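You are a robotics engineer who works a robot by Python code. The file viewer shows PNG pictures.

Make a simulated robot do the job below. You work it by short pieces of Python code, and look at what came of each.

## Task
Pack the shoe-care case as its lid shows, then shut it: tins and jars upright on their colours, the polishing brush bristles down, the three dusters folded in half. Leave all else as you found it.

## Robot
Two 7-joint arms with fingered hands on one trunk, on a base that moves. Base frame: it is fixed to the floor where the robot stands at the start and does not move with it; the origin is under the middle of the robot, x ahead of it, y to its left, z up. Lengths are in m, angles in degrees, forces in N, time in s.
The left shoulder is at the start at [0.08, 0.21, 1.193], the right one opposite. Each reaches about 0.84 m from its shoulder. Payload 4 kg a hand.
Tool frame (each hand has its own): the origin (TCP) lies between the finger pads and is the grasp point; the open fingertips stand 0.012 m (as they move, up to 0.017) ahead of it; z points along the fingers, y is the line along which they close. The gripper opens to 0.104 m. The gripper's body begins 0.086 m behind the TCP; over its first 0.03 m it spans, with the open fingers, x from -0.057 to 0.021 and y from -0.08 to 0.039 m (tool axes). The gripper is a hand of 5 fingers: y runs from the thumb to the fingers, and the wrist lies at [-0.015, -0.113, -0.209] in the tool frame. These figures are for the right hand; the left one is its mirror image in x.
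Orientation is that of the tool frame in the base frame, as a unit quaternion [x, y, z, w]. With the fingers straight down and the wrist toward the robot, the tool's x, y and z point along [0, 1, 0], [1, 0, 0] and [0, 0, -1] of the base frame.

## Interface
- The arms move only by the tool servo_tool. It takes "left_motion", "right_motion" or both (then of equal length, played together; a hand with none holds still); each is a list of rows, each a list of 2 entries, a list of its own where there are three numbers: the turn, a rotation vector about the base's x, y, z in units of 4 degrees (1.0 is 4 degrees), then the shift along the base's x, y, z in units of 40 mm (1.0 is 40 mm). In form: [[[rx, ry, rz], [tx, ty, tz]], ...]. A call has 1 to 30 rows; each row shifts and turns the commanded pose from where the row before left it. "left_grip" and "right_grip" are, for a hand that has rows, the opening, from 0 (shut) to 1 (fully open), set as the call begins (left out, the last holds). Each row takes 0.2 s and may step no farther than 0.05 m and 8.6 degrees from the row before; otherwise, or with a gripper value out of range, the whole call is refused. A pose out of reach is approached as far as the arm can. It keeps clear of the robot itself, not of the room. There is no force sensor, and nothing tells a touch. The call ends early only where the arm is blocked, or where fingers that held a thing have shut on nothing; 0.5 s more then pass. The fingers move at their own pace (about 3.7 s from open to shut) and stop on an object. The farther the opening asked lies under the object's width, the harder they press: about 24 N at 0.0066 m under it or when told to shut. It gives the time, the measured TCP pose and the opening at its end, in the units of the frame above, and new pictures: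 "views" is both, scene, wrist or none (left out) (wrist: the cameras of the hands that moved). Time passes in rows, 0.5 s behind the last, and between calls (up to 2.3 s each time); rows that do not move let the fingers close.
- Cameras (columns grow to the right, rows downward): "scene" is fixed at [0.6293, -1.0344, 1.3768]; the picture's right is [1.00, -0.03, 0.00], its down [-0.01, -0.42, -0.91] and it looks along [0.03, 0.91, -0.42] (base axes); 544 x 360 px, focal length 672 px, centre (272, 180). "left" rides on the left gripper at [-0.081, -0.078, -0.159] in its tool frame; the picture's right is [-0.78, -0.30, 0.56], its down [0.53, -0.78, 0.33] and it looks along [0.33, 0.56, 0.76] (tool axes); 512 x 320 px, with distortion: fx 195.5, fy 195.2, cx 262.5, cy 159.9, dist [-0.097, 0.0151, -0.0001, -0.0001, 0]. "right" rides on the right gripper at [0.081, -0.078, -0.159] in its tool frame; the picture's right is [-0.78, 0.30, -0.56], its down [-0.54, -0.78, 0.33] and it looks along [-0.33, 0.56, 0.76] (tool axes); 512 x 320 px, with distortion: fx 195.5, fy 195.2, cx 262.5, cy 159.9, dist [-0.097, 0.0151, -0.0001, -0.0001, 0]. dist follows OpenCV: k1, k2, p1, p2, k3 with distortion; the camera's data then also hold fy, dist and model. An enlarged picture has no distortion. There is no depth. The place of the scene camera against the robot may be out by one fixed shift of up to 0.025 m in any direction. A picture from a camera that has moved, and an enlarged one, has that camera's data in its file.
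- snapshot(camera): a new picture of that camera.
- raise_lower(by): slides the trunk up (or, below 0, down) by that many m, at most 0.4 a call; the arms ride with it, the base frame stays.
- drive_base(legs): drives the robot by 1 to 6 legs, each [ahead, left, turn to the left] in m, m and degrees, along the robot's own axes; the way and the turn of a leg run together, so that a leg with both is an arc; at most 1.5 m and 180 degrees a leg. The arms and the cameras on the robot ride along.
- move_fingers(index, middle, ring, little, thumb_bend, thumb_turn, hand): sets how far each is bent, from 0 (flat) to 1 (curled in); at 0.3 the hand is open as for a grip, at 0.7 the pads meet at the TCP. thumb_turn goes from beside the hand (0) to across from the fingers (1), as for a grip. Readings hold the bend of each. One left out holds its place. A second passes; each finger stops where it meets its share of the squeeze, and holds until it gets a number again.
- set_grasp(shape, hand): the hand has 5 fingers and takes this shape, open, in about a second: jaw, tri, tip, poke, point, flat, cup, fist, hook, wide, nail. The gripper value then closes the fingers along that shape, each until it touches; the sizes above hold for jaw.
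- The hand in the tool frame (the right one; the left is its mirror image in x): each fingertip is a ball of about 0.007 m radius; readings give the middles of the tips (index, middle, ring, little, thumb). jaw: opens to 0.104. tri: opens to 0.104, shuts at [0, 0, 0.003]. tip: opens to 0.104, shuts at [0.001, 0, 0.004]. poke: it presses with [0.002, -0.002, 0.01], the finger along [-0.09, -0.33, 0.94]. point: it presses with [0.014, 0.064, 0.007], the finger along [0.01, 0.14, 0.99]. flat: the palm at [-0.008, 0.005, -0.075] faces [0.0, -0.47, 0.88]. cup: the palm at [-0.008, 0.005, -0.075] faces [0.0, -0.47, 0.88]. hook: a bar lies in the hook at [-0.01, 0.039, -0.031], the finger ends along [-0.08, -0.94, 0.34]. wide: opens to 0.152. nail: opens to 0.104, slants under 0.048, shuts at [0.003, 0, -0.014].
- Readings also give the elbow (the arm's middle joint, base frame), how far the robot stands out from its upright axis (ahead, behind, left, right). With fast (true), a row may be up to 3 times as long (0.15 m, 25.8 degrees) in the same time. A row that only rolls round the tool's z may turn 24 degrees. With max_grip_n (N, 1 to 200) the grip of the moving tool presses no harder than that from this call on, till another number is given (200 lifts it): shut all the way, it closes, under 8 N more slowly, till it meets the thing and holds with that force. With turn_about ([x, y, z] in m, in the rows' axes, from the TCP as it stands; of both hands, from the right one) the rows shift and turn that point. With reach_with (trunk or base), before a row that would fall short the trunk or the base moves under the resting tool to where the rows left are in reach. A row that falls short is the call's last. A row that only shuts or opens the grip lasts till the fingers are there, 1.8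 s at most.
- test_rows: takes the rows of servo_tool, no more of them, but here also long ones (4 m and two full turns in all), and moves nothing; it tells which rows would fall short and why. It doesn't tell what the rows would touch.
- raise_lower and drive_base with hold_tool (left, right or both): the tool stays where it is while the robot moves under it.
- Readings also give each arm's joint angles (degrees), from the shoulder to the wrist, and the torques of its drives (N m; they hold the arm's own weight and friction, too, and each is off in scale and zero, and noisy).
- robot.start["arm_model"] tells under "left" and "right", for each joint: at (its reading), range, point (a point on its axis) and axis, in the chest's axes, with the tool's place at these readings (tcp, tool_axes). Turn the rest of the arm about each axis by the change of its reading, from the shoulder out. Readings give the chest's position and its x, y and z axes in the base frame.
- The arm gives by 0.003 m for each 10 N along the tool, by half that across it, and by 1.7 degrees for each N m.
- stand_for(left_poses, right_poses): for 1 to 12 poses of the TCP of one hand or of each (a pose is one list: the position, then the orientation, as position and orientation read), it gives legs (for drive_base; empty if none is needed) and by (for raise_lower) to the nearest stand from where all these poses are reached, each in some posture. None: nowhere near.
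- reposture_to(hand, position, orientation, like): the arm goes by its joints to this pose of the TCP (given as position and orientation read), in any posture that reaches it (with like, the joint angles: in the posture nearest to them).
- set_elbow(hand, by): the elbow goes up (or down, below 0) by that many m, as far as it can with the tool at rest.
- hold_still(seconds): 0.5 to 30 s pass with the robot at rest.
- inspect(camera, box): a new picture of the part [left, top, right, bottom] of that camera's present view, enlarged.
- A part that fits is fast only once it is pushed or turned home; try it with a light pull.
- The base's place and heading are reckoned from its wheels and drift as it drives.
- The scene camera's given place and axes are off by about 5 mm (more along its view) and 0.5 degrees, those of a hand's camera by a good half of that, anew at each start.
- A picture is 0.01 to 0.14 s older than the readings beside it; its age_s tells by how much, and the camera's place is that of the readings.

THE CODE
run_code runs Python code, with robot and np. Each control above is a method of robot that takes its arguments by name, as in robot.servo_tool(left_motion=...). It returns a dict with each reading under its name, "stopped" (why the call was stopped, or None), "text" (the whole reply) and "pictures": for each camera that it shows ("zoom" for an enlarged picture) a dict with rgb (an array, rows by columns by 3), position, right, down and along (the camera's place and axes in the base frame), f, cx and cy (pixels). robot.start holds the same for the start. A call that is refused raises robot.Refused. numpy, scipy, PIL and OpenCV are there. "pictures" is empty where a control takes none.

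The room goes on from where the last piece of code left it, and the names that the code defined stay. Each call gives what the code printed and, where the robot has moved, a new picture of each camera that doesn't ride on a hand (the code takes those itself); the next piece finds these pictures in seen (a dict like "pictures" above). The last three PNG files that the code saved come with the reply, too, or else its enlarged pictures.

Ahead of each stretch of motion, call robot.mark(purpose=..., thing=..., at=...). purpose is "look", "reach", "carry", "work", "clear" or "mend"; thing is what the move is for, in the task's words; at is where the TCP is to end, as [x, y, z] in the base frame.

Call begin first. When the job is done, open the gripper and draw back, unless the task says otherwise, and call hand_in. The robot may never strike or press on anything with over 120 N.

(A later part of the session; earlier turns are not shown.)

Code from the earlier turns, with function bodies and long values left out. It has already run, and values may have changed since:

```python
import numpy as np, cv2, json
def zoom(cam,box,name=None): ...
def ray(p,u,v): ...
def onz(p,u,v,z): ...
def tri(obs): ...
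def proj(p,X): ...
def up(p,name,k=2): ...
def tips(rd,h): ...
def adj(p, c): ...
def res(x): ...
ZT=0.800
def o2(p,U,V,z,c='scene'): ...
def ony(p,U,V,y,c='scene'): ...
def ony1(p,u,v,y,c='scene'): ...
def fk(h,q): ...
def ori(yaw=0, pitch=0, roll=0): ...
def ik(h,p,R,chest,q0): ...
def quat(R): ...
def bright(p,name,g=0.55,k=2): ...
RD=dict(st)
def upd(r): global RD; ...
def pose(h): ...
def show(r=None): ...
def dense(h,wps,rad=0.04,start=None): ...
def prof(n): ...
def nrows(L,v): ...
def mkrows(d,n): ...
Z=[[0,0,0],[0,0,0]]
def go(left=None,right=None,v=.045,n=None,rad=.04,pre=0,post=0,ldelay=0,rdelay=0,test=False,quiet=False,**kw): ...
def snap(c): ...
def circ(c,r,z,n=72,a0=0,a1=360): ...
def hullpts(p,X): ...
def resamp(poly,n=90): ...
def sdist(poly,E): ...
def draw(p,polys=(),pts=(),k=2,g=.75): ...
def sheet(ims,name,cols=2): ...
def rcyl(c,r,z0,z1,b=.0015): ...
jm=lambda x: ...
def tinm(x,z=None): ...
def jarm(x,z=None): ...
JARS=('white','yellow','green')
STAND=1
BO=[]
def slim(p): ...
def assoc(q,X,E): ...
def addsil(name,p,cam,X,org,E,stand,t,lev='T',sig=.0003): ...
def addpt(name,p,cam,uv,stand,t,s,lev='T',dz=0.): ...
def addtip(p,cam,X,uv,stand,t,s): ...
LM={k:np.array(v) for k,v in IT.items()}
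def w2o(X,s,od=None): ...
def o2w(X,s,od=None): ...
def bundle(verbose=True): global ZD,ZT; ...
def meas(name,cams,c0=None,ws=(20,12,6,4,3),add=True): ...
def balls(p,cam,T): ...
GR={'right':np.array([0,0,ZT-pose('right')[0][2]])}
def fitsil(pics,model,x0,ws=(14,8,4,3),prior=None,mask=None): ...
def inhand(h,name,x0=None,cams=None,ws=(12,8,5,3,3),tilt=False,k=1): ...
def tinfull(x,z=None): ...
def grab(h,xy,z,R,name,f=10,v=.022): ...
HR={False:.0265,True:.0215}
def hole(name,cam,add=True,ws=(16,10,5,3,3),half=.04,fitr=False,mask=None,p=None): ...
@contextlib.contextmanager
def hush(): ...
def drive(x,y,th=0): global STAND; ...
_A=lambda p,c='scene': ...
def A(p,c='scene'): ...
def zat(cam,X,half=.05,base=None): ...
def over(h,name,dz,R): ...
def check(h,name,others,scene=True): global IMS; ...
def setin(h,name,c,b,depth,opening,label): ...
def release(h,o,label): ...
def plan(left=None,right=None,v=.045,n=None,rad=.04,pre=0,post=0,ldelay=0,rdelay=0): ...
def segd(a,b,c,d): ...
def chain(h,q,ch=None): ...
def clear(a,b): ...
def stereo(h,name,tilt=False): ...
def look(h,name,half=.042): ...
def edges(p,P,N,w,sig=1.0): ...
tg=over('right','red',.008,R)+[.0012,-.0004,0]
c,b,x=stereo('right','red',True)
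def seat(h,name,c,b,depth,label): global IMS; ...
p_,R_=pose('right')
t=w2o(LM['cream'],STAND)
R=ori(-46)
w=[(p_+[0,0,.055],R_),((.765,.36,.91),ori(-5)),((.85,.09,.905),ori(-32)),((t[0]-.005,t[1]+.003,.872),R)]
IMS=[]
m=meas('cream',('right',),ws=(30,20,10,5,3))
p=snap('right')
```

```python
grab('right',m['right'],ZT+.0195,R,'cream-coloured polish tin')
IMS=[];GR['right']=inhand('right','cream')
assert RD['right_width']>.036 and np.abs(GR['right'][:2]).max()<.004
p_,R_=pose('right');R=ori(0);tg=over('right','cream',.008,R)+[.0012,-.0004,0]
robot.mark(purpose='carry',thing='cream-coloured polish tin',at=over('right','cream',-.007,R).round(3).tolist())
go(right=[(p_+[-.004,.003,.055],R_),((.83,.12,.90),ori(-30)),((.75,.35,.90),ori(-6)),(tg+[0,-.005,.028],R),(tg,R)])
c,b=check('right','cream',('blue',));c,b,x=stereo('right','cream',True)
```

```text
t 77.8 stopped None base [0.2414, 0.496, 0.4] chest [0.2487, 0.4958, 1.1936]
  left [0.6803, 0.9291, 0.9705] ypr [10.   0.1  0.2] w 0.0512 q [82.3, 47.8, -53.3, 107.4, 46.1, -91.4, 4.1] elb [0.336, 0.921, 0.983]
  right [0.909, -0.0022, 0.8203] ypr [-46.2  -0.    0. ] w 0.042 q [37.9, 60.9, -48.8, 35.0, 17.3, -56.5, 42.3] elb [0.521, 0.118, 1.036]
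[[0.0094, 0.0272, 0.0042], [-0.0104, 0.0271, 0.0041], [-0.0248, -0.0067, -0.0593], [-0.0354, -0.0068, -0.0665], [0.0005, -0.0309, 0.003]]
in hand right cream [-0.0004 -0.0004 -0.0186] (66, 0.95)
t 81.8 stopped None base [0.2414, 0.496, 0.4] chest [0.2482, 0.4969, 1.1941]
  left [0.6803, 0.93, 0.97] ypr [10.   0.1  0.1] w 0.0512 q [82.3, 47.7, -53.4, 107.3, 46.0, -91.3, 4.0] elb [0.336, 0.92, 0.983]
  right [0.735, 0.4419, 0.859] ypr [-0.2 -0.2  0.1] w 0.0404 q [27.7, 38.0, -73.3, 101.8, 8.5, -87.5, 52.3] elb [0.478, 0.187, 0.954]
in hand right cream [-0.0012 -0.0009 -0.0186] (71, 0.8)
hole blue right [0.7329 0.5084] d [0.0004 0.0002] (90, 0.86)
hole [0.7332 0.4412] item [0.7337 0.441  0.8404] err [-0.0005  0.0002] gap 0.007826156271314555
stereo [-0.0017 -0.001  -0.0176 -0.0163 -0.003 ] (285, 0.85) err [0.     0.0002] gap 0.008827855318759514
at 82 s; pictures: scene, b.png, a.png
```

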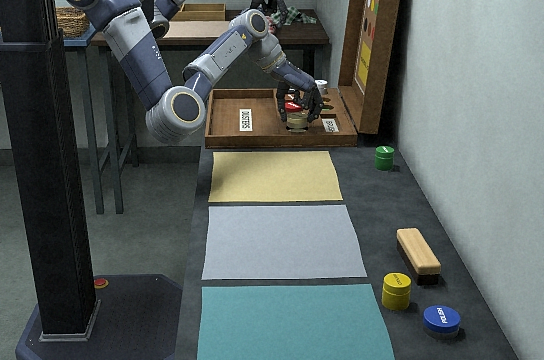

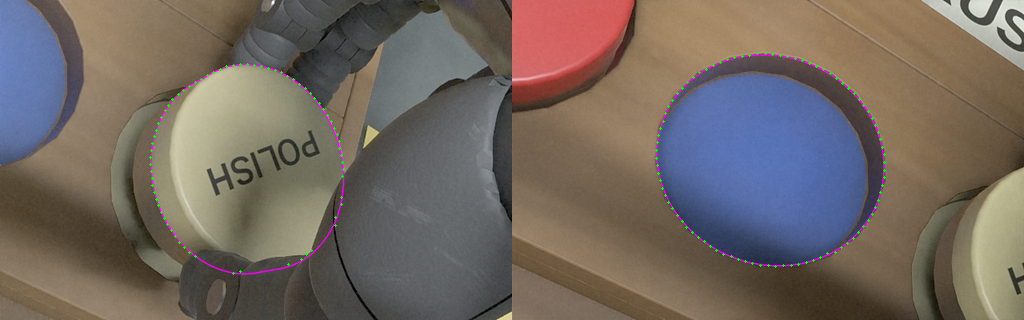

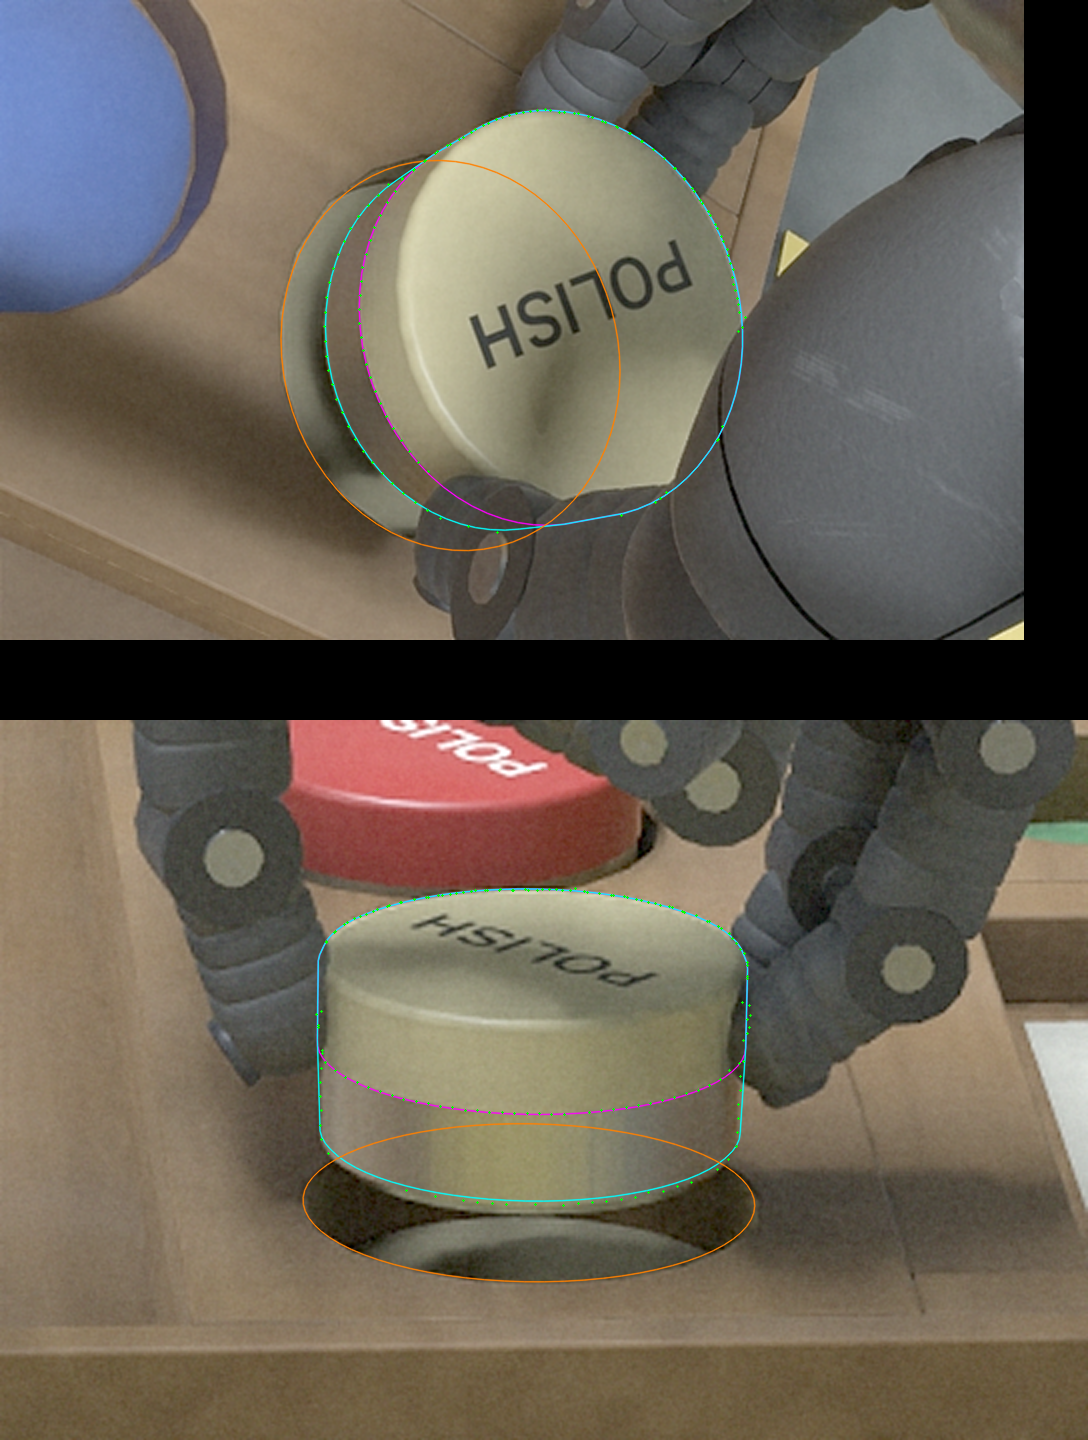

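```python
b[2]-=.0006
assert seat('right','cream',c,b,.0065,'cream-coloured polish tin')
release('right',.6,'cream-coloured polish tin')
p_,R_=pose('right')
go(right=[(p_+[0,0,.05],R_),((.745,.38,.915),ori(-8))])
LM['brush']=np.array([.892,-.11])
qR=np.array([30,55,-55,60,15,-70,45.]);qL=np.array([-20,55,-55,60,15,-70,60.])
for bx,by,cz in((.30,.35,1.193),(.31,.355,1.193),(.32,.355,1.193)):
    ch=np.array([bx+.007,by,cz]);out=[]
    for h,n,z,yaw,q0 in(('left','green',.839,46,qL),('left','h_green',.86,0,qR),('right','blue',.82,-40,qR),('right','h_blue',.845,10,qR),('right','yellow',.839,-20,qR),('right','h_yellow',.86,25,qL),('right','brush',.83,4,qR)):
        q,e=ik(h,np.r_[w2o(LM[n],STAND),z],ori(yaw),ch,q0);out.append((n,int(q[3]) if e<.05 else None,int(q[5])))
    print(bx,by,out)
```

```text
t 82.9 stopped None base [0.2414, 0.496, 0.4] chest [0.2481, 0.4969, 1.1941]
  left [0.6803, 0.93, 0.9701] ypr [10.   0.1  0.1] w 0.0512 q [82.3, 47.7, -53.4, 107.3, 46.0, -91.3, 4.0] elb [0.336, 0.92, 0.983]
  right [0.7353, 0.4412, 0.8447] ypr [-0.2 -0.2 -0. ] w 0.0404 q [28.8, 36.3, -74.5, 100.5, 7.0, -85.1, 52.1] elb [0.47, 0.187, 0.949]
in hand right cream [-0.0014 -0.0011 -0.0186] (72, 0.69)
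off [ 0.0003 -0.0009  0.0004] slip [-0.0002 -0.0001  0.    ]
opened 0.0636 84.4
t 86.0 stopped None base [0.2414, 0.496, 0.4] chest [0.2481, 0.4967, 1.1931]
  left [0.6803, 0.9298, 0.9702] ypr [10.   0.1  0.1] w 0.0512 q [82.2, 47.9, -53.3, 107.4, 46.1, -91.4, 4.1] elb [0.336, 0.921, 0.983]
  right [0.7449, 0.3802, 0.9153] ypr [-7.5  0.2 -0.1] w 0.0636 q [32.1, 42.7, -66.1, 107.7, 12.9, -97.2, 50.3] elb [0.485, 0.167, 0.967]
0.3 0.35 [('green', 24, -87), ('h_green', 102, -76), ('blue', 31, -48), ('h_blue', 80, -88), ('yellow', 61, -61), ('h_yellow', 28, -59), ('brush', 57, -62)]
0.31 0.355 [('green', 27, -89), ('h_green', 105, -76), ('blue', 33, -49), ('h_blue', 83, -89), ('yellow', 62, -62), ('h_yellow', 33, -61), ('brush', 58, -63)]
0.32 0.355 [('green', 31, -91), ('h_green', 107, -76), ('blue', 37, -50), ('h_blue', 84, -90), ('yellow', 64, -63), ('h_yellow', 36, -63), ('brush', 61, -64)]
at 86 s; pictures: scene, b.png
```

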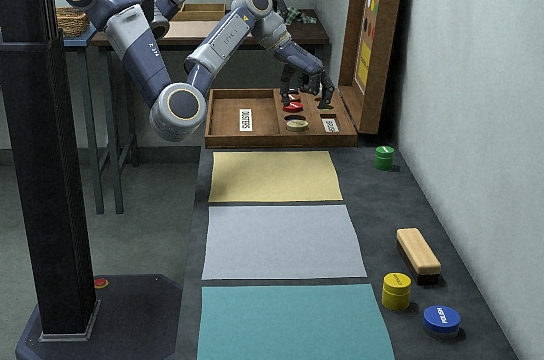

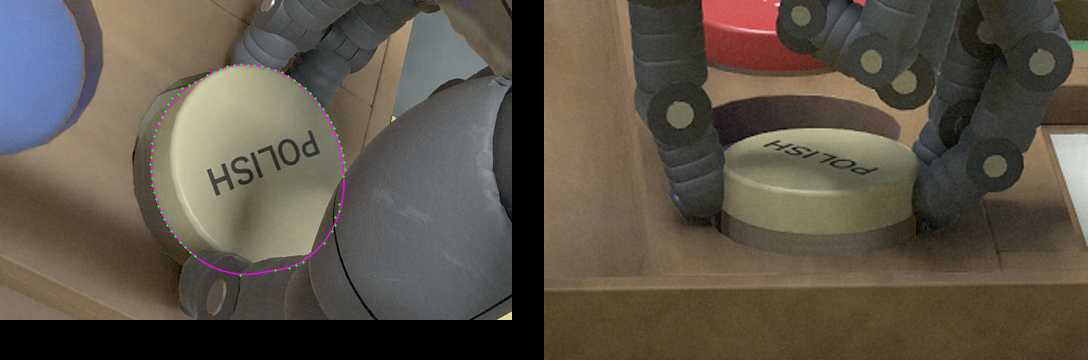

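```python
robot.mark(purpose='reach',thing='green cream jar and blue polish tin',at=[.889,-.28,.82])
drive(.32,.355,0.4)
pl_=snap('left');pr_=snap('right')
def overview(p,c):
    polys=[hullpts(A(p,c),w2o(circ(LM['h_'+k],HR[k in JARS],ZD),STAND)) for k in ('blue','green','yellow')]
    polys+=[hullpts(A(p,c),w2o(jarm(LM['green']),STAND))]
    return draw(p,[q for q in polys if np.abs(q).max()<1000])
sheet([overview(pl_,'left'),overview(pr_,'right')],'a',1)
```

```text
t 88.0 stopped None base [0.3234, 0.3561, 0.3] chest [0.3264, 0.3588, 1.1931]
  left [0.7591, 0.7915, 0.9703] ypr [ 9.8 -0.2  0. ] w 0.0512 q [82.1, 48.1, -53.2, 107.1, 46.3, -91.6, 4.2] elb [0.415, 0.784, 0.984]
  right [0.8229, 0.2416, 0.9149] ypr [-7.7  0.2 -0.2] w 0.0636 q [32.2, 42.6, -66.2, 107.7, 12.8, -97.2, 50.2] elb [0.563, 0.029, 0.967]
at 88 s; pictures: scene, a.png
```

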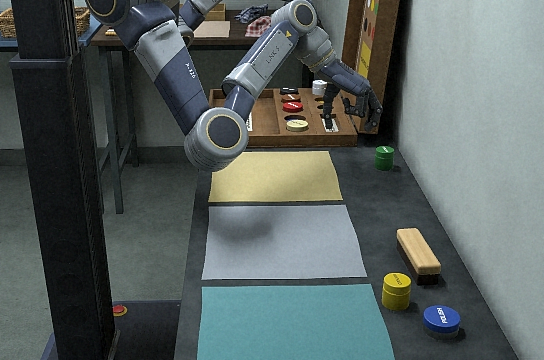

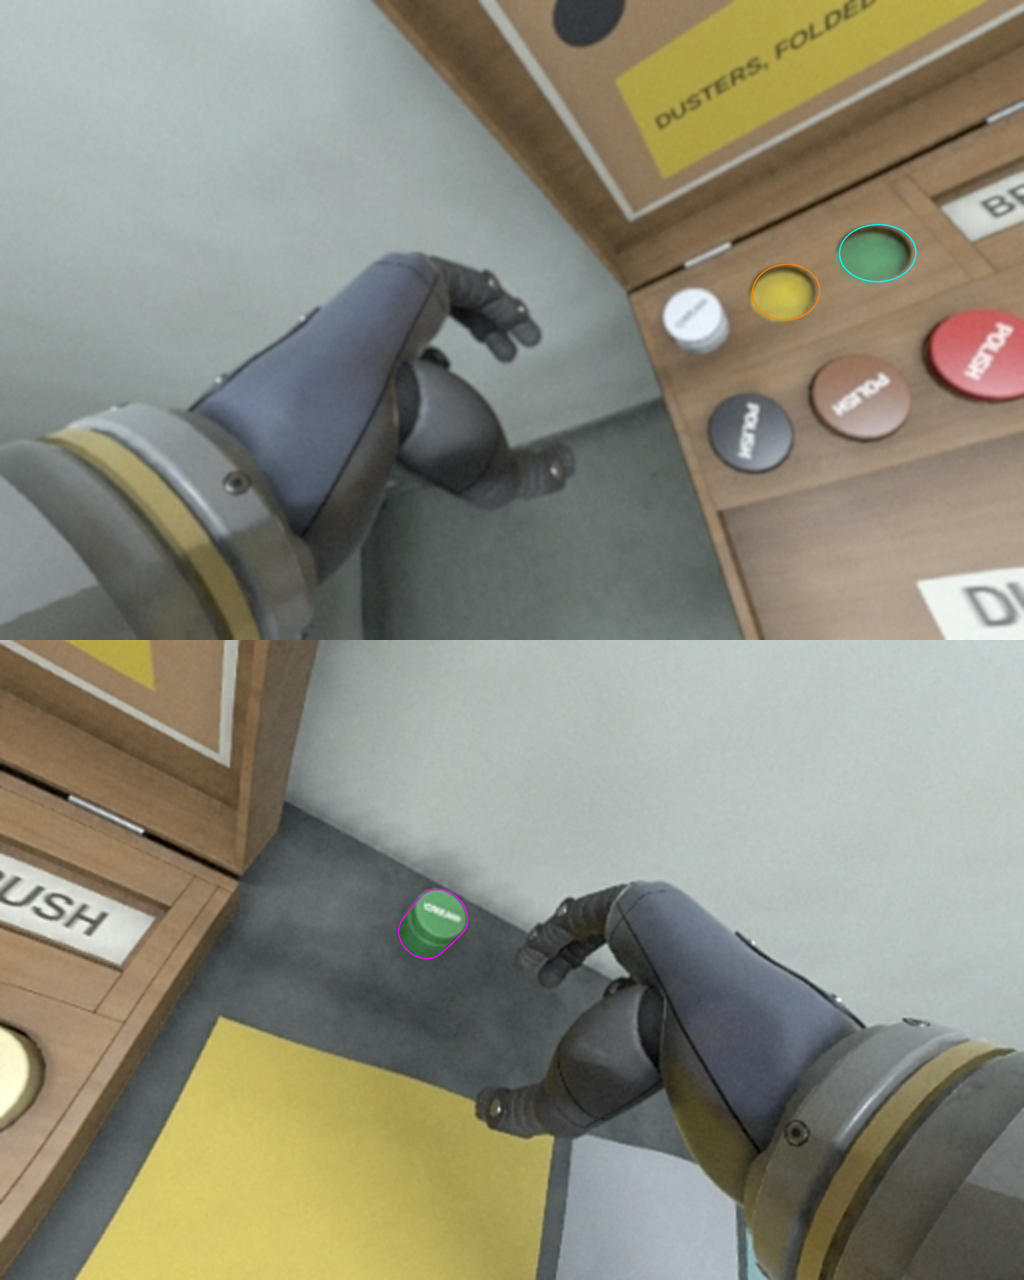

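```python
IMS=[];hole('yellow','left');hole('green','left');meas('green',('right',));bundle()
tgn=w2o(LM['green'],STAND);tbl=w2o(LM['blue'],STAND);print(tgn,tbl)
RL=ori(46);RR=ori(-38)
wl=[((.78,.50,.94),ori(15)),((.80,.31,.92),ori(35)),((tgn[0]-.006,tgn[1]-.002,.888),RL)]
wr=[((.84,-.10,.92),ori(-26)),((tbl[0]-.003,tbl[1]+.003,.875),RR)]
t=go(left=wl,right=wr,ldelay=1,test=True)
assert 'every row' in t['text']
go(left=wl,right=wr,ldelay=1)
IMS=[];mg=meas('green',('left',));mb=meas('blue',('right','scene'),ws=(30,20,10,5,3));my=meas('yellow',('right',));sheet(IMS,'a',2)
```

```text
hole yellow left [0.8154 0.6532] d [0.0006 0.0024] (90, 0.96)
hole green left [0.8162 0.5912] d [0.0007 0.0022] (90, 0.99)
green right [0.9098 0.2825] (90, 0.88)
scene [ 0.0033 -0.01    0.0025  0.0005  0.0012  0.0002] [0.0029 0.001  0.0021]
left [ 0.0004 -0.0018 -0.0029  0.0008 -0.0021 -0.0015] [0.0004 0.0004 0.0005]
right [-0.0012  0.002  -0.0033 -0.0007  0.0003  0.0008] [0.0005 0.0004 0.0005]
ZT 0.8018 +-0.0004 ZD 0.8327 OD [-0.0026 -0.0061 -0.0067] bad []
[0.9099 0.2829] [ 0.8838 -0.2801]
17 rows: every row is in reach
left fingertips at the last pose, as now bent (base frame): [[0.933, 0.299, 0.884], [0.921, 0.312, 0.884], [0.881, 0.294, 0.944], [0.872, 0.301, 0.95], [0.88, 0.257, 0.885]]
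right fingertips at the last pose, as now bent (base frame): [[0.916, -0.293, 0.871], [0.906, -0.306, 0.871], [0.859, -0.292, 0.93], [0.852, -0.3, 0.937], [0.849, -0.252, 0.872]]
t 92.5 stopped None base [0.3233, 0.3561, 0.3] chest [0.3274, 0.3557, 1.1939]
  left [0.9042, 0.2809, 0.8879] ypr [46.   0.3 -0. ] w 0.0516 q [-23.1, 71.0, -65.8, 39.8, 23.1, -98.5, 101.9] elb [0.669, 0.476, 1.089]
  right [0.881, -0.2765, 0.8747] ypr [-37.7  -0.2   0.2] w 0.0636 q [61.7, 61.1, -45.8, 47.0, 33.7, -60.0, 9.4] elb [0.515, -0.083, 1.037]
green left [0.9111 0.2817] (90, 1.0)
blue right [ 0.8854 -0.2797] (90, 1.0)
blue scene [ 0.8905 -0.2702] (90, 1.0)
yellow right [ 0.8348 -0.2155] (90, 1.0)
at 93 s; pictures: scene, a.png
```

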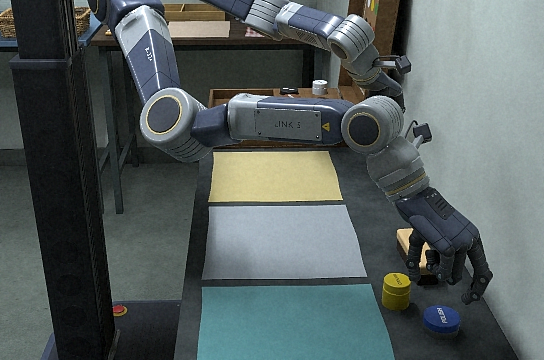

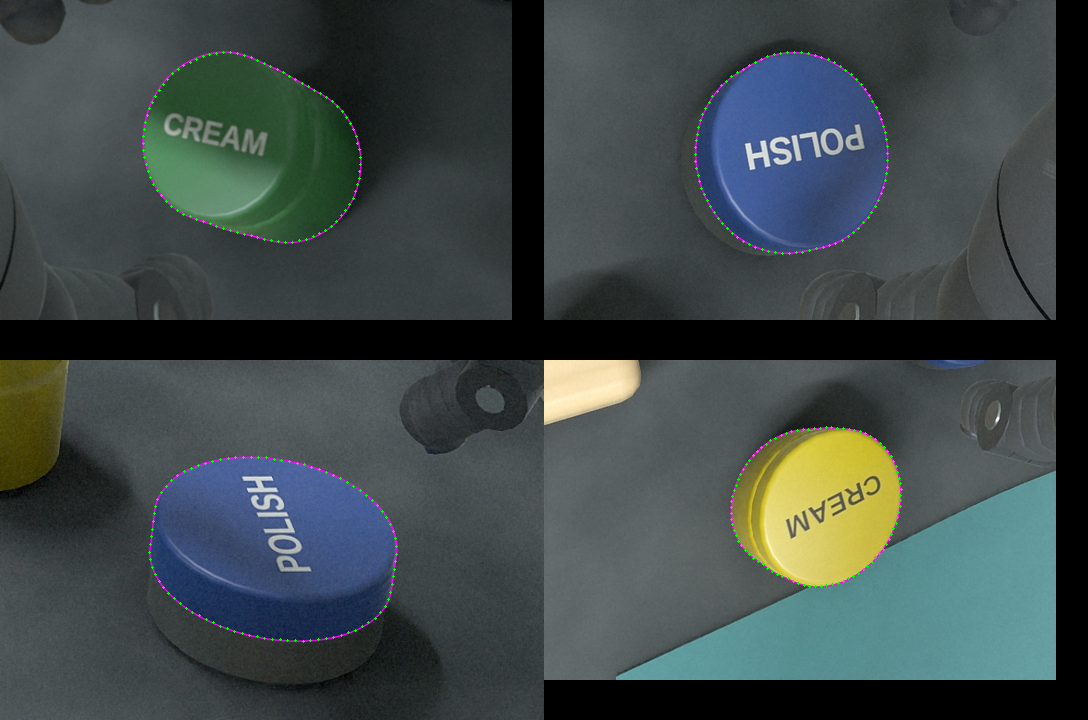

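```python
RR=ori(-29)
gl=np.r_[mg['left']*.7+tgn*.3,ZT+.0375]-RL@[0,.0005,0];gr=np.r_[mb['right'],ZT+.019]-RR@[0,.0005,0]
robot.mark(purpose='reach',thing='green cream jar and blue polish tin',at=gl.round(3).tolist())
go(left=[(gl+[0,0,.028],RL),(gl,RL)],right=[(gr+[0,0,.033],RR),(gr,RR)],v=.022,quiet=True)
upd(robot.servo_tool(left_motion=[Z],right_motion=[Z],left_grip=0,right_grip=0,max_grip_n=10));show()
for h in('left','right'):GR[h]=np.array([0,0,ZT-pose(h)[0][2]])
IMS=[];GR['left']=inhand('left','green');GR['right']=inhand('right','blue');sheet(IMS,'c',2)
assert RD['right_width']>.036 and RD['left_width']>.027 and np.abs(GR['right'][:2]).max()<.004 and np.abs(GR['left'][:2]).max()<.004
pl,Rl=pose('left');pr,Rr=pose('right');R=ori(0);tg=over('left','green',.008,R)
wl=[(pl+[-.004,-.002,.06],Rl),((.80,.31,.925),ori(35)),((.785,.50,.925),ori(10)),(tg+[-.003,-.006,.03],R),(tg,R)]
wr=[(pr+[0,0,.075],Rr),((.80,-.08,.915),ori(-15)),((.755,.22,.91),ori(0))]
t=go(left=wl,right=wr,test=True);assert 'every row' in t['text']
robot.mark(purpose='carry',thing='green cream jar and blue polish tin',at=over('left','green',-.01,R).round(3).tolist())
go(left=wl,right=wr)
c,b=check('left','green',('blue',));c,b2,x=stereo('left','green',True)
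```

```text
t 95.7 stopped None base [0.3233, 0.3561, 0.3] chest [0.3273, 0.3556, 1.1939]
  left [0.9101, 0.282, 0.8391] ypr [46.  -0.2  0.2] w 0.032 q [-25.8, 68.0, -65.4, 32.1, 21.9, -91.1, 102.3] elb [0.659, 0.467, 1.074]
  right [0.8847, -0.2798, 0.8207] ypr [-29.3   0.2  -0.3] w 0.0408 q [59.5, 59.2, -44.1, 37.0, 40.5, -50.5, -6.8] elb [0.521, -0.074, 1.028]
in hand left green [-0.0008 -0.0008 -0.0373] (81, 0.86)
in hand right blue [-0.001   0.0006 -0.0189] (75, 0.91)
16 rows: every row is in reach
left fingertips at the last pose, as now bent (base frame): [[0.84, 0.583, 0.874], [0.839, 0.6, 0.874], [0.81, 0.616, 0.939], [0.808, 0.627, 0.945], [0.792, 0.592, 0.875]]
right fingertips at the last pose, as now bent (base frame): [[0.782, 0.23, 0.906], [0.781, 0.212, 0.906], [0.748, 0.196, 0.969], [0.747, 0.184, 0.975], [0.724, 0.221, 0.907]]
t 100.1 stopped None base [0.3233, 0.3561, 0.3] chest [0.3264, 0.3585, 1.1929]
  left [0.8165, 0.5925, 0.8781] ypr [ 0.  -0.  -0.3] w 0.032 q [66.4, 57.3, -91.1, 108.4, 34.6, -70.2, 41.8] elb [0.484, 0.809, 1.031]
  right [0.7546, 0.2201, 0.9106] ypr [-0.2 -0.3  0.5] w 0.0404 q [48.5, 29.9, -73.0, 122.9, 10.9, -97.8, 36.2] elb [0.487, 0.028, 0.93]
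in hand left green [-0.0013 -0.0009 -0.0373] (79, 0.76)
hole blue left [0.7329 0.5101] d [ 0.0002 -0.0002] (90, 0.99)
hole [0.8162 0.5911] item [0.8152 0.5914 0.8408] err [ 0.001  -0.0003] gap 0.00838745930765894
stereo [-0.0008 -0.0004 -0.038   0.0102 -0.0088] (114, 0.89) err [ 0.0005 -0.0008] gap 0.0076720647048444945
at 100 s; pictures: scene, c.png, b.png, a.png
```

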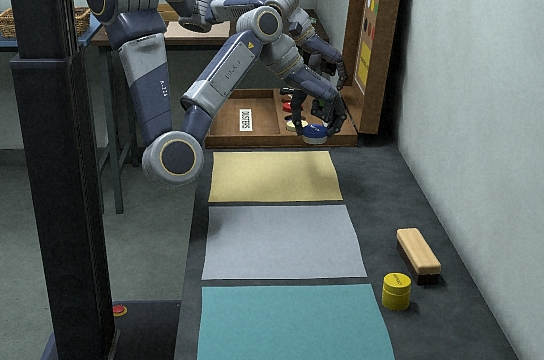

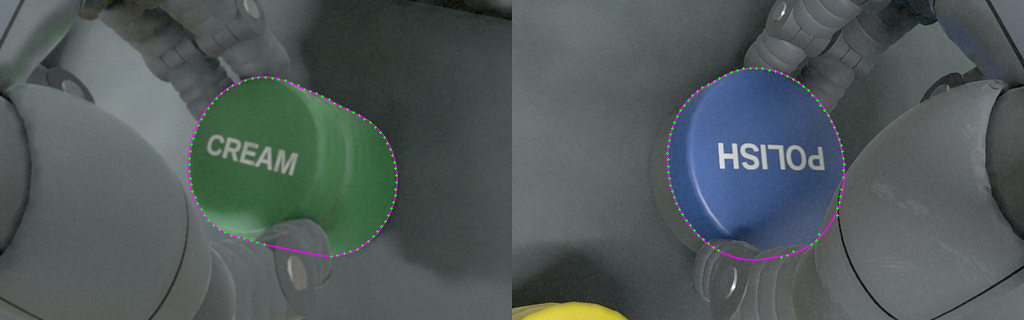

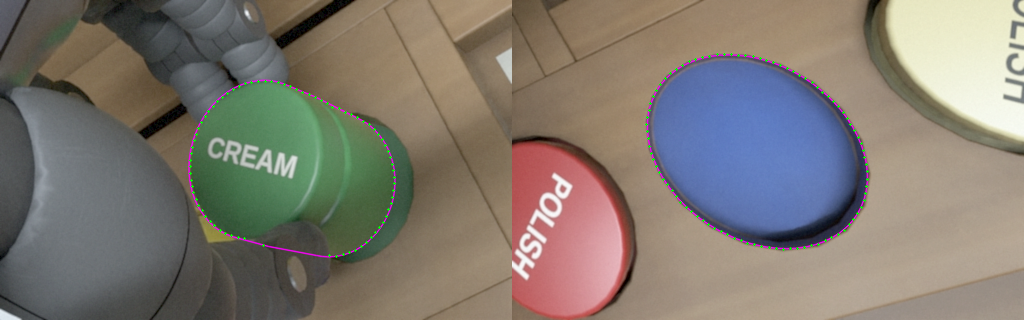

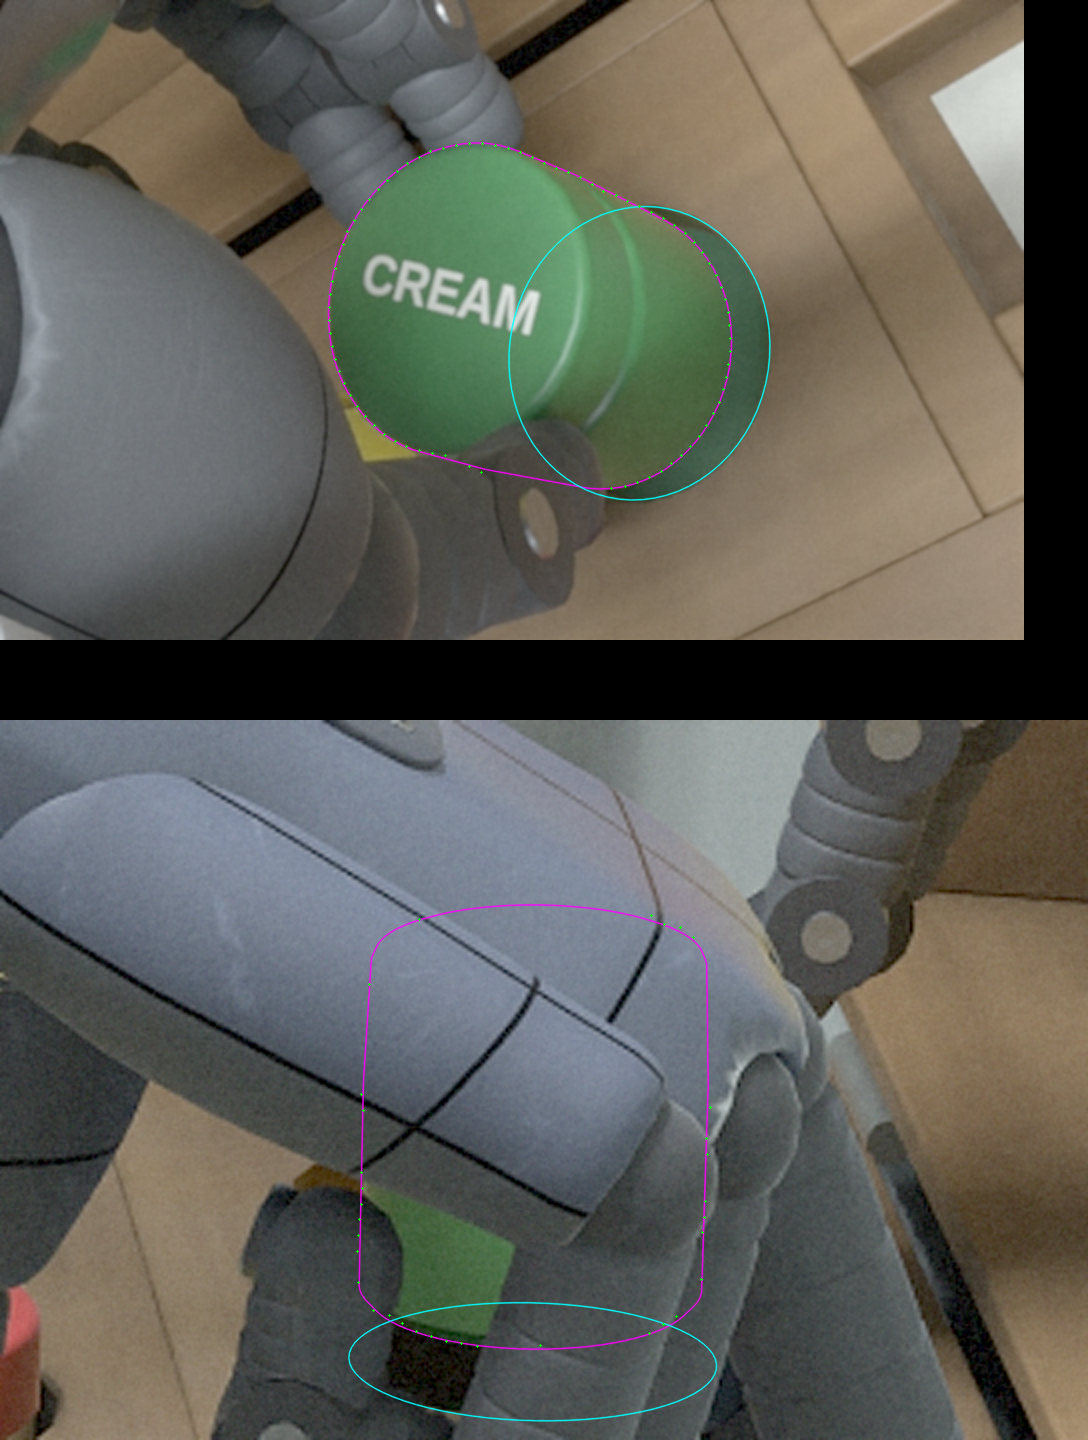

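```python
b[:2]+=[.0001,.0001]
g0=GR['left'].copy();tg=setin('left','green',c,b,.0105,None,'green cream jar');e=pose('left')[0]-tg
IMS=[];g=inhand('left','green',ws=(6,4,3));print(e,g-g0);sheet(IMS,'c')
assert np.abs(e).max()<.0015 and np.abs(g-g0).max()<.0012
release('left',.5,'green cream jar')
p_,R_=pose('left');R=ori(8);tg=over('right','blue',.008,R)+[.0012,-.0004,0]
wl=[(p_+[-.004,0,.065],R_),((.775,.72,.95),ori(4)),((.75,.92,.96),ori(10))]
wr=[((.74,.43,.905),ori(6)),(tg+[0,-.005,.028],R),(tg,R)]
t=go(left=wl,right=wr,rdelay=3,test=True);assert 'every row' in t['text']
robot.mark(purpose='carry',thing='blue polish tin',at=over('right','blue',-.007,R).round(3).tolist())
go(left=wl,right=wr,rdelay=3)
c,b=check('right','blue',());c,b,x=stereo('right','blue',True)
```

```text
t 101.6 stopped None base [0.3233, 0.3561, 0.3] chest [0.3265, 0.3585, 1.1929]
  left [0.8177, 0.5918, 0.8594] ypr [ 0.  -0.  -0.3] w 0.032 q [67.1, 55.1, -93.2, 106.7, 32.1, -67.8, 41.5] elb [0.479, 0.804, 1.022]
  right [0.7547, 0.2202, 0.9107] ypr [ 0.  -0.3  0.5] w 0.0404 q [48.5, 29.9, -73.0, 122.9, 10.9, -97.8, 36.2] elb [0.487, 0.028, 0.93]
in hand left green [-0.0017 -0.0012 -0.0373] (56, 0.84)
[ 0.0003 -0.0003  0.0002] [-0.0003 -0.0003 -0.    ]
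opened 0.0516 103.3
13 rows: every row is in reach
left fingertips at the last pose, as now bent (base frame): [[0.783, 0.917, 0.956], [0.781, 0.934, 0.956], [0.739, 0.944, 1.016], [0.736, 0.955, 1.022], [0.716, 0.915, 0.957]]
right fingertips at the last pose, as now bent (base frame): [[0.76, 0.522, 0.855], [0.763, 0.504, 0.855], [0.735, 0.485, 0.925], [0.735, 0.472, 0.929], [0.705, 0.506, 0.856]]
t 107.0 stopped None base [0.3233, 0.3561, 0.3] chest [0.3262, 0.3604, 1.193]
  left [0.7499, 0.9202, 0.9596] ypr [10.2 -0.2  0.3] w 0.0516 q [96.0, 70.6, -72.5, 85.2, 72.4, -68.0, -7.1] elb [0.353, 0.846, 1.088]
  right [0.7359, 0.5096, 0.8598] ypr [ 8.1  0.2 -0.2] w 0.0404 q [-16.4, 45.7, -63.9, 85.6, 5.4, -94.1, 70.3] elb [0.61, 0.191, 0.977]
in hand right blue [-0.0019 -0.0003 -0.0189] (77, 0.86)
hole [0.7332 0.5102] item [0.7341 0.509  0.8409] err [-0.0009  0.0012] gap 0.008480995936122615
stereo [-0.0026 -0.0004 -0.0181 -0.0266  0.0121] (290, 0.84) err [-0.0003  0.0014] gap 0.009300174701321606
at 107 s; pictures: scene, c.png, b.png, a.png
```

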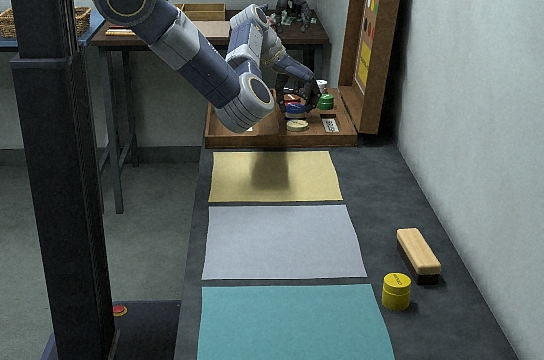

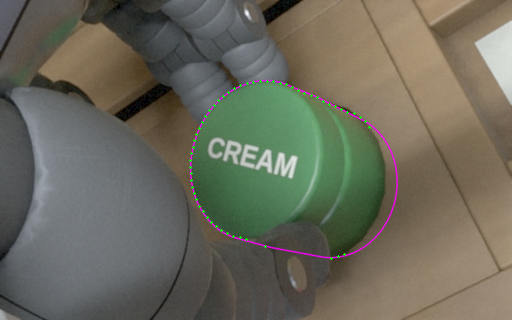

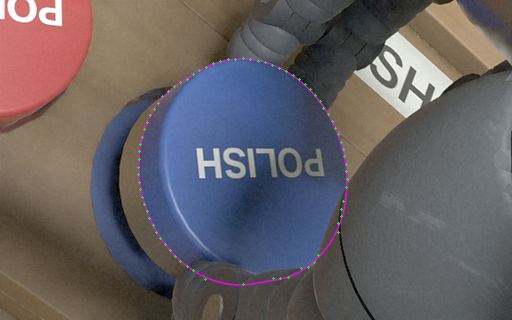

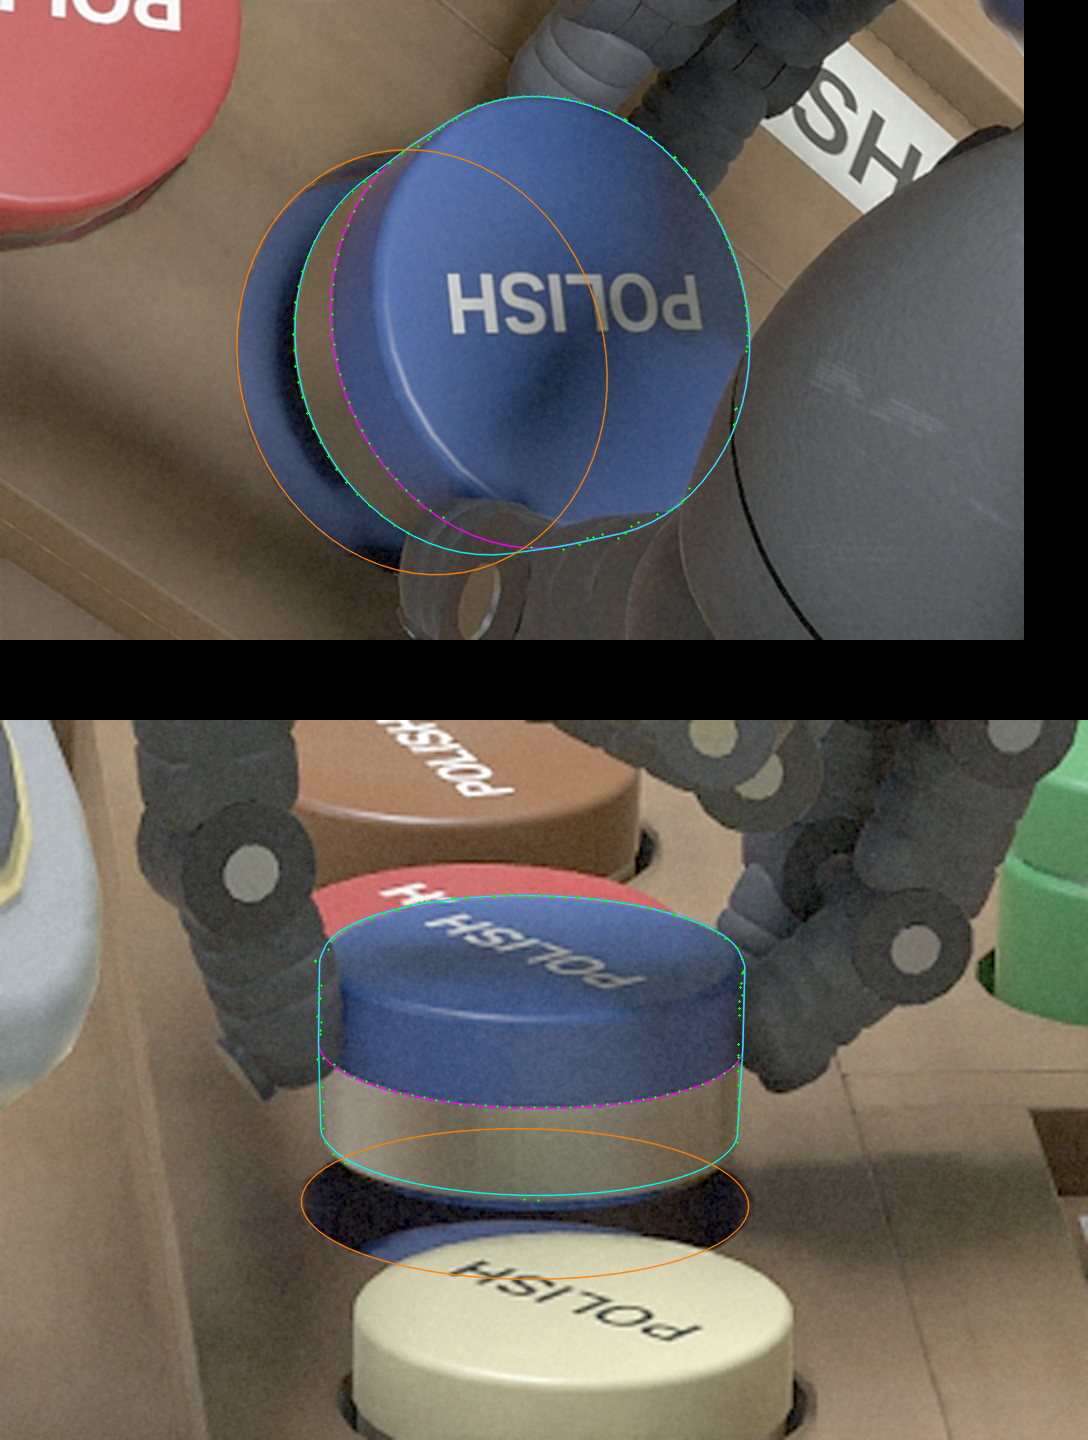

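```python
b[2]-=.0006
assert seat('right','blue',c,b,.0065,'blue polish tin')
release('right',.6,'blue polish tin')
p_,R_=pose('right');t=my['right'];R=ori(-20)
w=[(p_+[0,0,.055],R_),((.76,.30,.915),ori(0)),((.82,-.12,.915),ori(-17)),((t[0],t[1]+.002,.888),R)]
robot.mark(purpose='reach',thing='yellow cream jar',at=[t[0],t[1],.839])
go(right=w,right_grip=.6)
IMS=[];m=meas('yellow',('right',));print(t)
IMS.append(draw(zat('scene',np.r_[LM['h_red']+[.04,0],ZD],.075),k=1));sheet(IMS,'a',2)
zb=zat('right',np.r_[w2o(LM['brush'],STAND),.82],.07);up(zb,'c')
```

```text
t 108.3 stopped None base [0.3233, 0.3561, 0.3] chest [0.3261, 0.3604, 1.1923]
  left [0.7499, 0.9202, 0.9596] ypr [10.2 -0.2  0.3] w 0.0516 q [96.0, 70.6, -72.5, 85.2, 72.5, -68.1, -7.1] elb [0.353, 0.846, 1.087]
  right [0.7358, 0.5109, 0.8442] ypr [ 8.1  0.2 -0.2] w 0.0404 q [-16.0, 45.0, -65.7, 84.0, 5.1, -91.9, 71.6] elb [0.608, 0.189, 0.974]
in hand right blue [-0.0021  0.0005 -0.0189] (75, 0.81)
off [ 0.0002 -0.0001 -0.0004] slip [-0.0002  0.0008  0.    ]
opened 0.064 109.8
t 114.9 stopped None base [0.3233, 0.3561, 0.3] chest [0.326, 0.3582, 1.1933]
  left [0.75, 0.9192, 0.9604] ypr [10.2 -0.2  0.4] w 0.0516 q [95.9, 70.5, -72.5, 85.0, 72.5, -68.0, -7.3] elb [0.353, 0.846, 1.088]
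  right [0.835, -0.2135, 0.8878] ypr [-19.9   0.2  -0.3] w 0.064 q [72.0, 51.7, -46.5, 69.2, 40.5, -69.4, -7.0] elb [0.463, -0.071, 0.997]
yellow right [ 0.8347 -0.2155] (90, 1.0)
[ 0.8348 -0.2155]
at 115 s; pictures: scene, b.png, a.png, c.png
```

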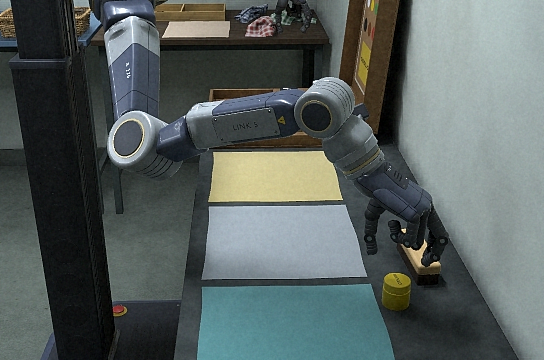

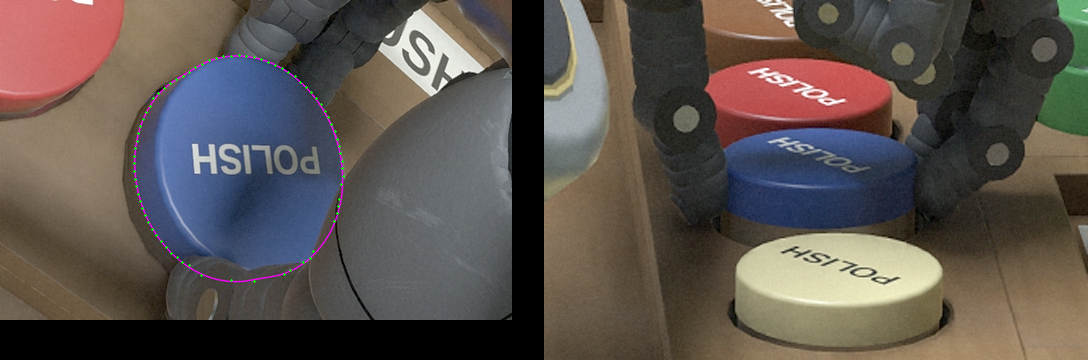

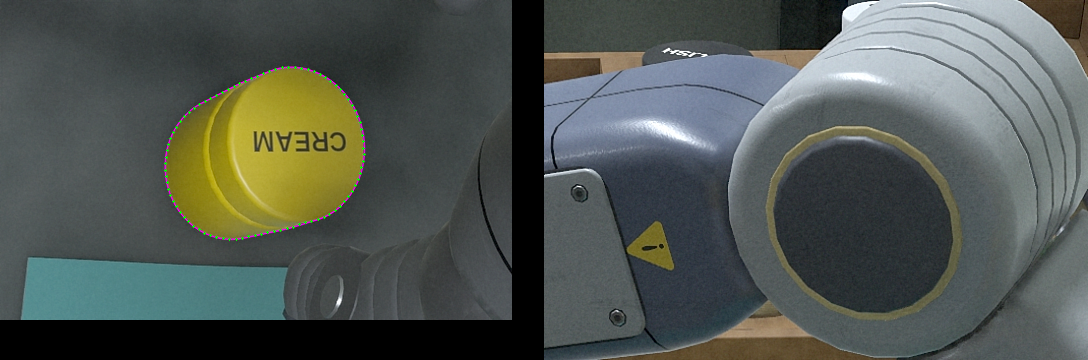

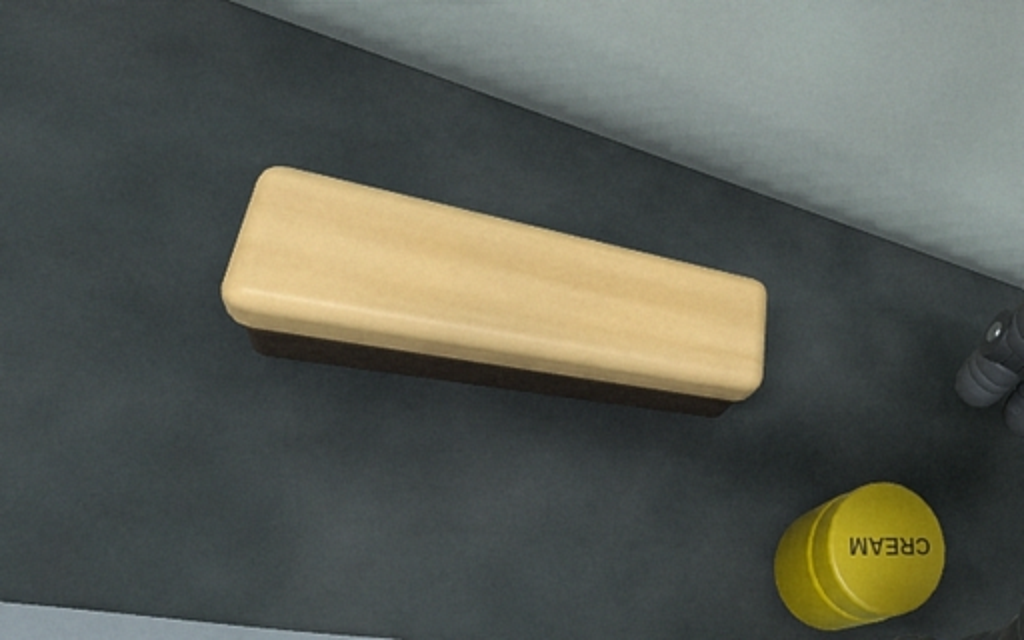

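```python
grab('right',m['right'],ZT+.0375,R,'yellow cream jar')
IMS=[];GR['right']=inhand('right','yellow')
assert RD['right_width']>.027 and np.abs(GR['right'][:2]).max()<.004
p_,R_=pose('right');R=ori(25);tg=over('right','yellow',.008,R)+[.0008,0,0]
w=[(p_+[-.004,0,.075],R_),((.77,.28,.93),ori(5)),((.79,.56,.935),ori(22)),(tg+[0,0,.055],R),(tg,R)]
t=go(right=w,test=True,rad=.03);assert 'every row' in t['text']
robot.mark(purpose='carry',thing='yellow cream jar',at=over('right','yellow',-.01,R).round(3).tolist())
go(right=w,rad=.03)
c,b=check('right','yellow',());c,b2,x=stereo('right','yellow',True)
```

```text
t 118.3 stopped None base [0.3233, 0.3561, 0.3] chest [0.3259, 0.3583, 1.1933]
  left [0.75, 0.9192, 0.9604] ypr [10.2 -0.2  0.4] w 0.0516 q [95.9, 70.5, -72.5, 85.0, 72.5, -68.0, -7.3] elb [0.353, 0.846, 1.088]
  right [0.8335, -0.2151, 0.8387] ypr [-20.   -0.    0.2] w 0.03 q [71.6, 47.5, -46.7, 64.8, 39.6, -63.2, -10.4] elb [0.459, -0.057, 0.981]
[[0.0087, 0.0212, 0.0038], [-0.0088, 0.0214, 0.0041], [-0.0239, -0.0068, -0.0601], [-0.0358, -0.0073, -0.0667], [0.0009, -0.0259, 0.0035]]
in hand right yellow [-0.0015  0.0002 -0.0371] (81, 0.98)
25 rows: every row is in reach
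right fingertips at the last pose, as now bent (base frame): [[0.833, 0.67, 0.874], [0.84, 0.653, 0.874], [0.821, 0.628, 0.938], [0.825, 0.617, 0.944], [0.794, 0.642, 0.875]]
t 124.5 stopped None base [0.3233, 0.3561, 0.3] chest [0.3265, 0.361, 1.1932]
  left [0.7501, 0.9201, 0.9599] ypr [10.2 -0.2  0.3] w 0.0516 q [96.0, 70.6, -72.5, 85.4, 72.4, -68.1, -7.0] elb [0.353, 0.846, 1.088]
  right [0.8174, 0.653, 0.8779] ypr [24.9  0.1  0.2] w 0.0284 q [-37.2, 67.2, -56.7, 40.0, 22.6, -66.0, 50.9] elb [0.631, 0.301, 1.067]
in hand right yellow [-0.0022 -0.0001 -0.0371] (77, 0.73)
hole [0.8154 0.653 ] item [0.8154 0.6521 0.8408] err [0.     0.0009] gap 0.008349231333418028
stereo [-0.0019 -0.0006 -0.0381 -0.0122 -0.0015] (148, 0.81) err [-0.0005  0.0012] gap 0.007409510568568867
at 124 s; pictures: scene, b.png, a.png
```

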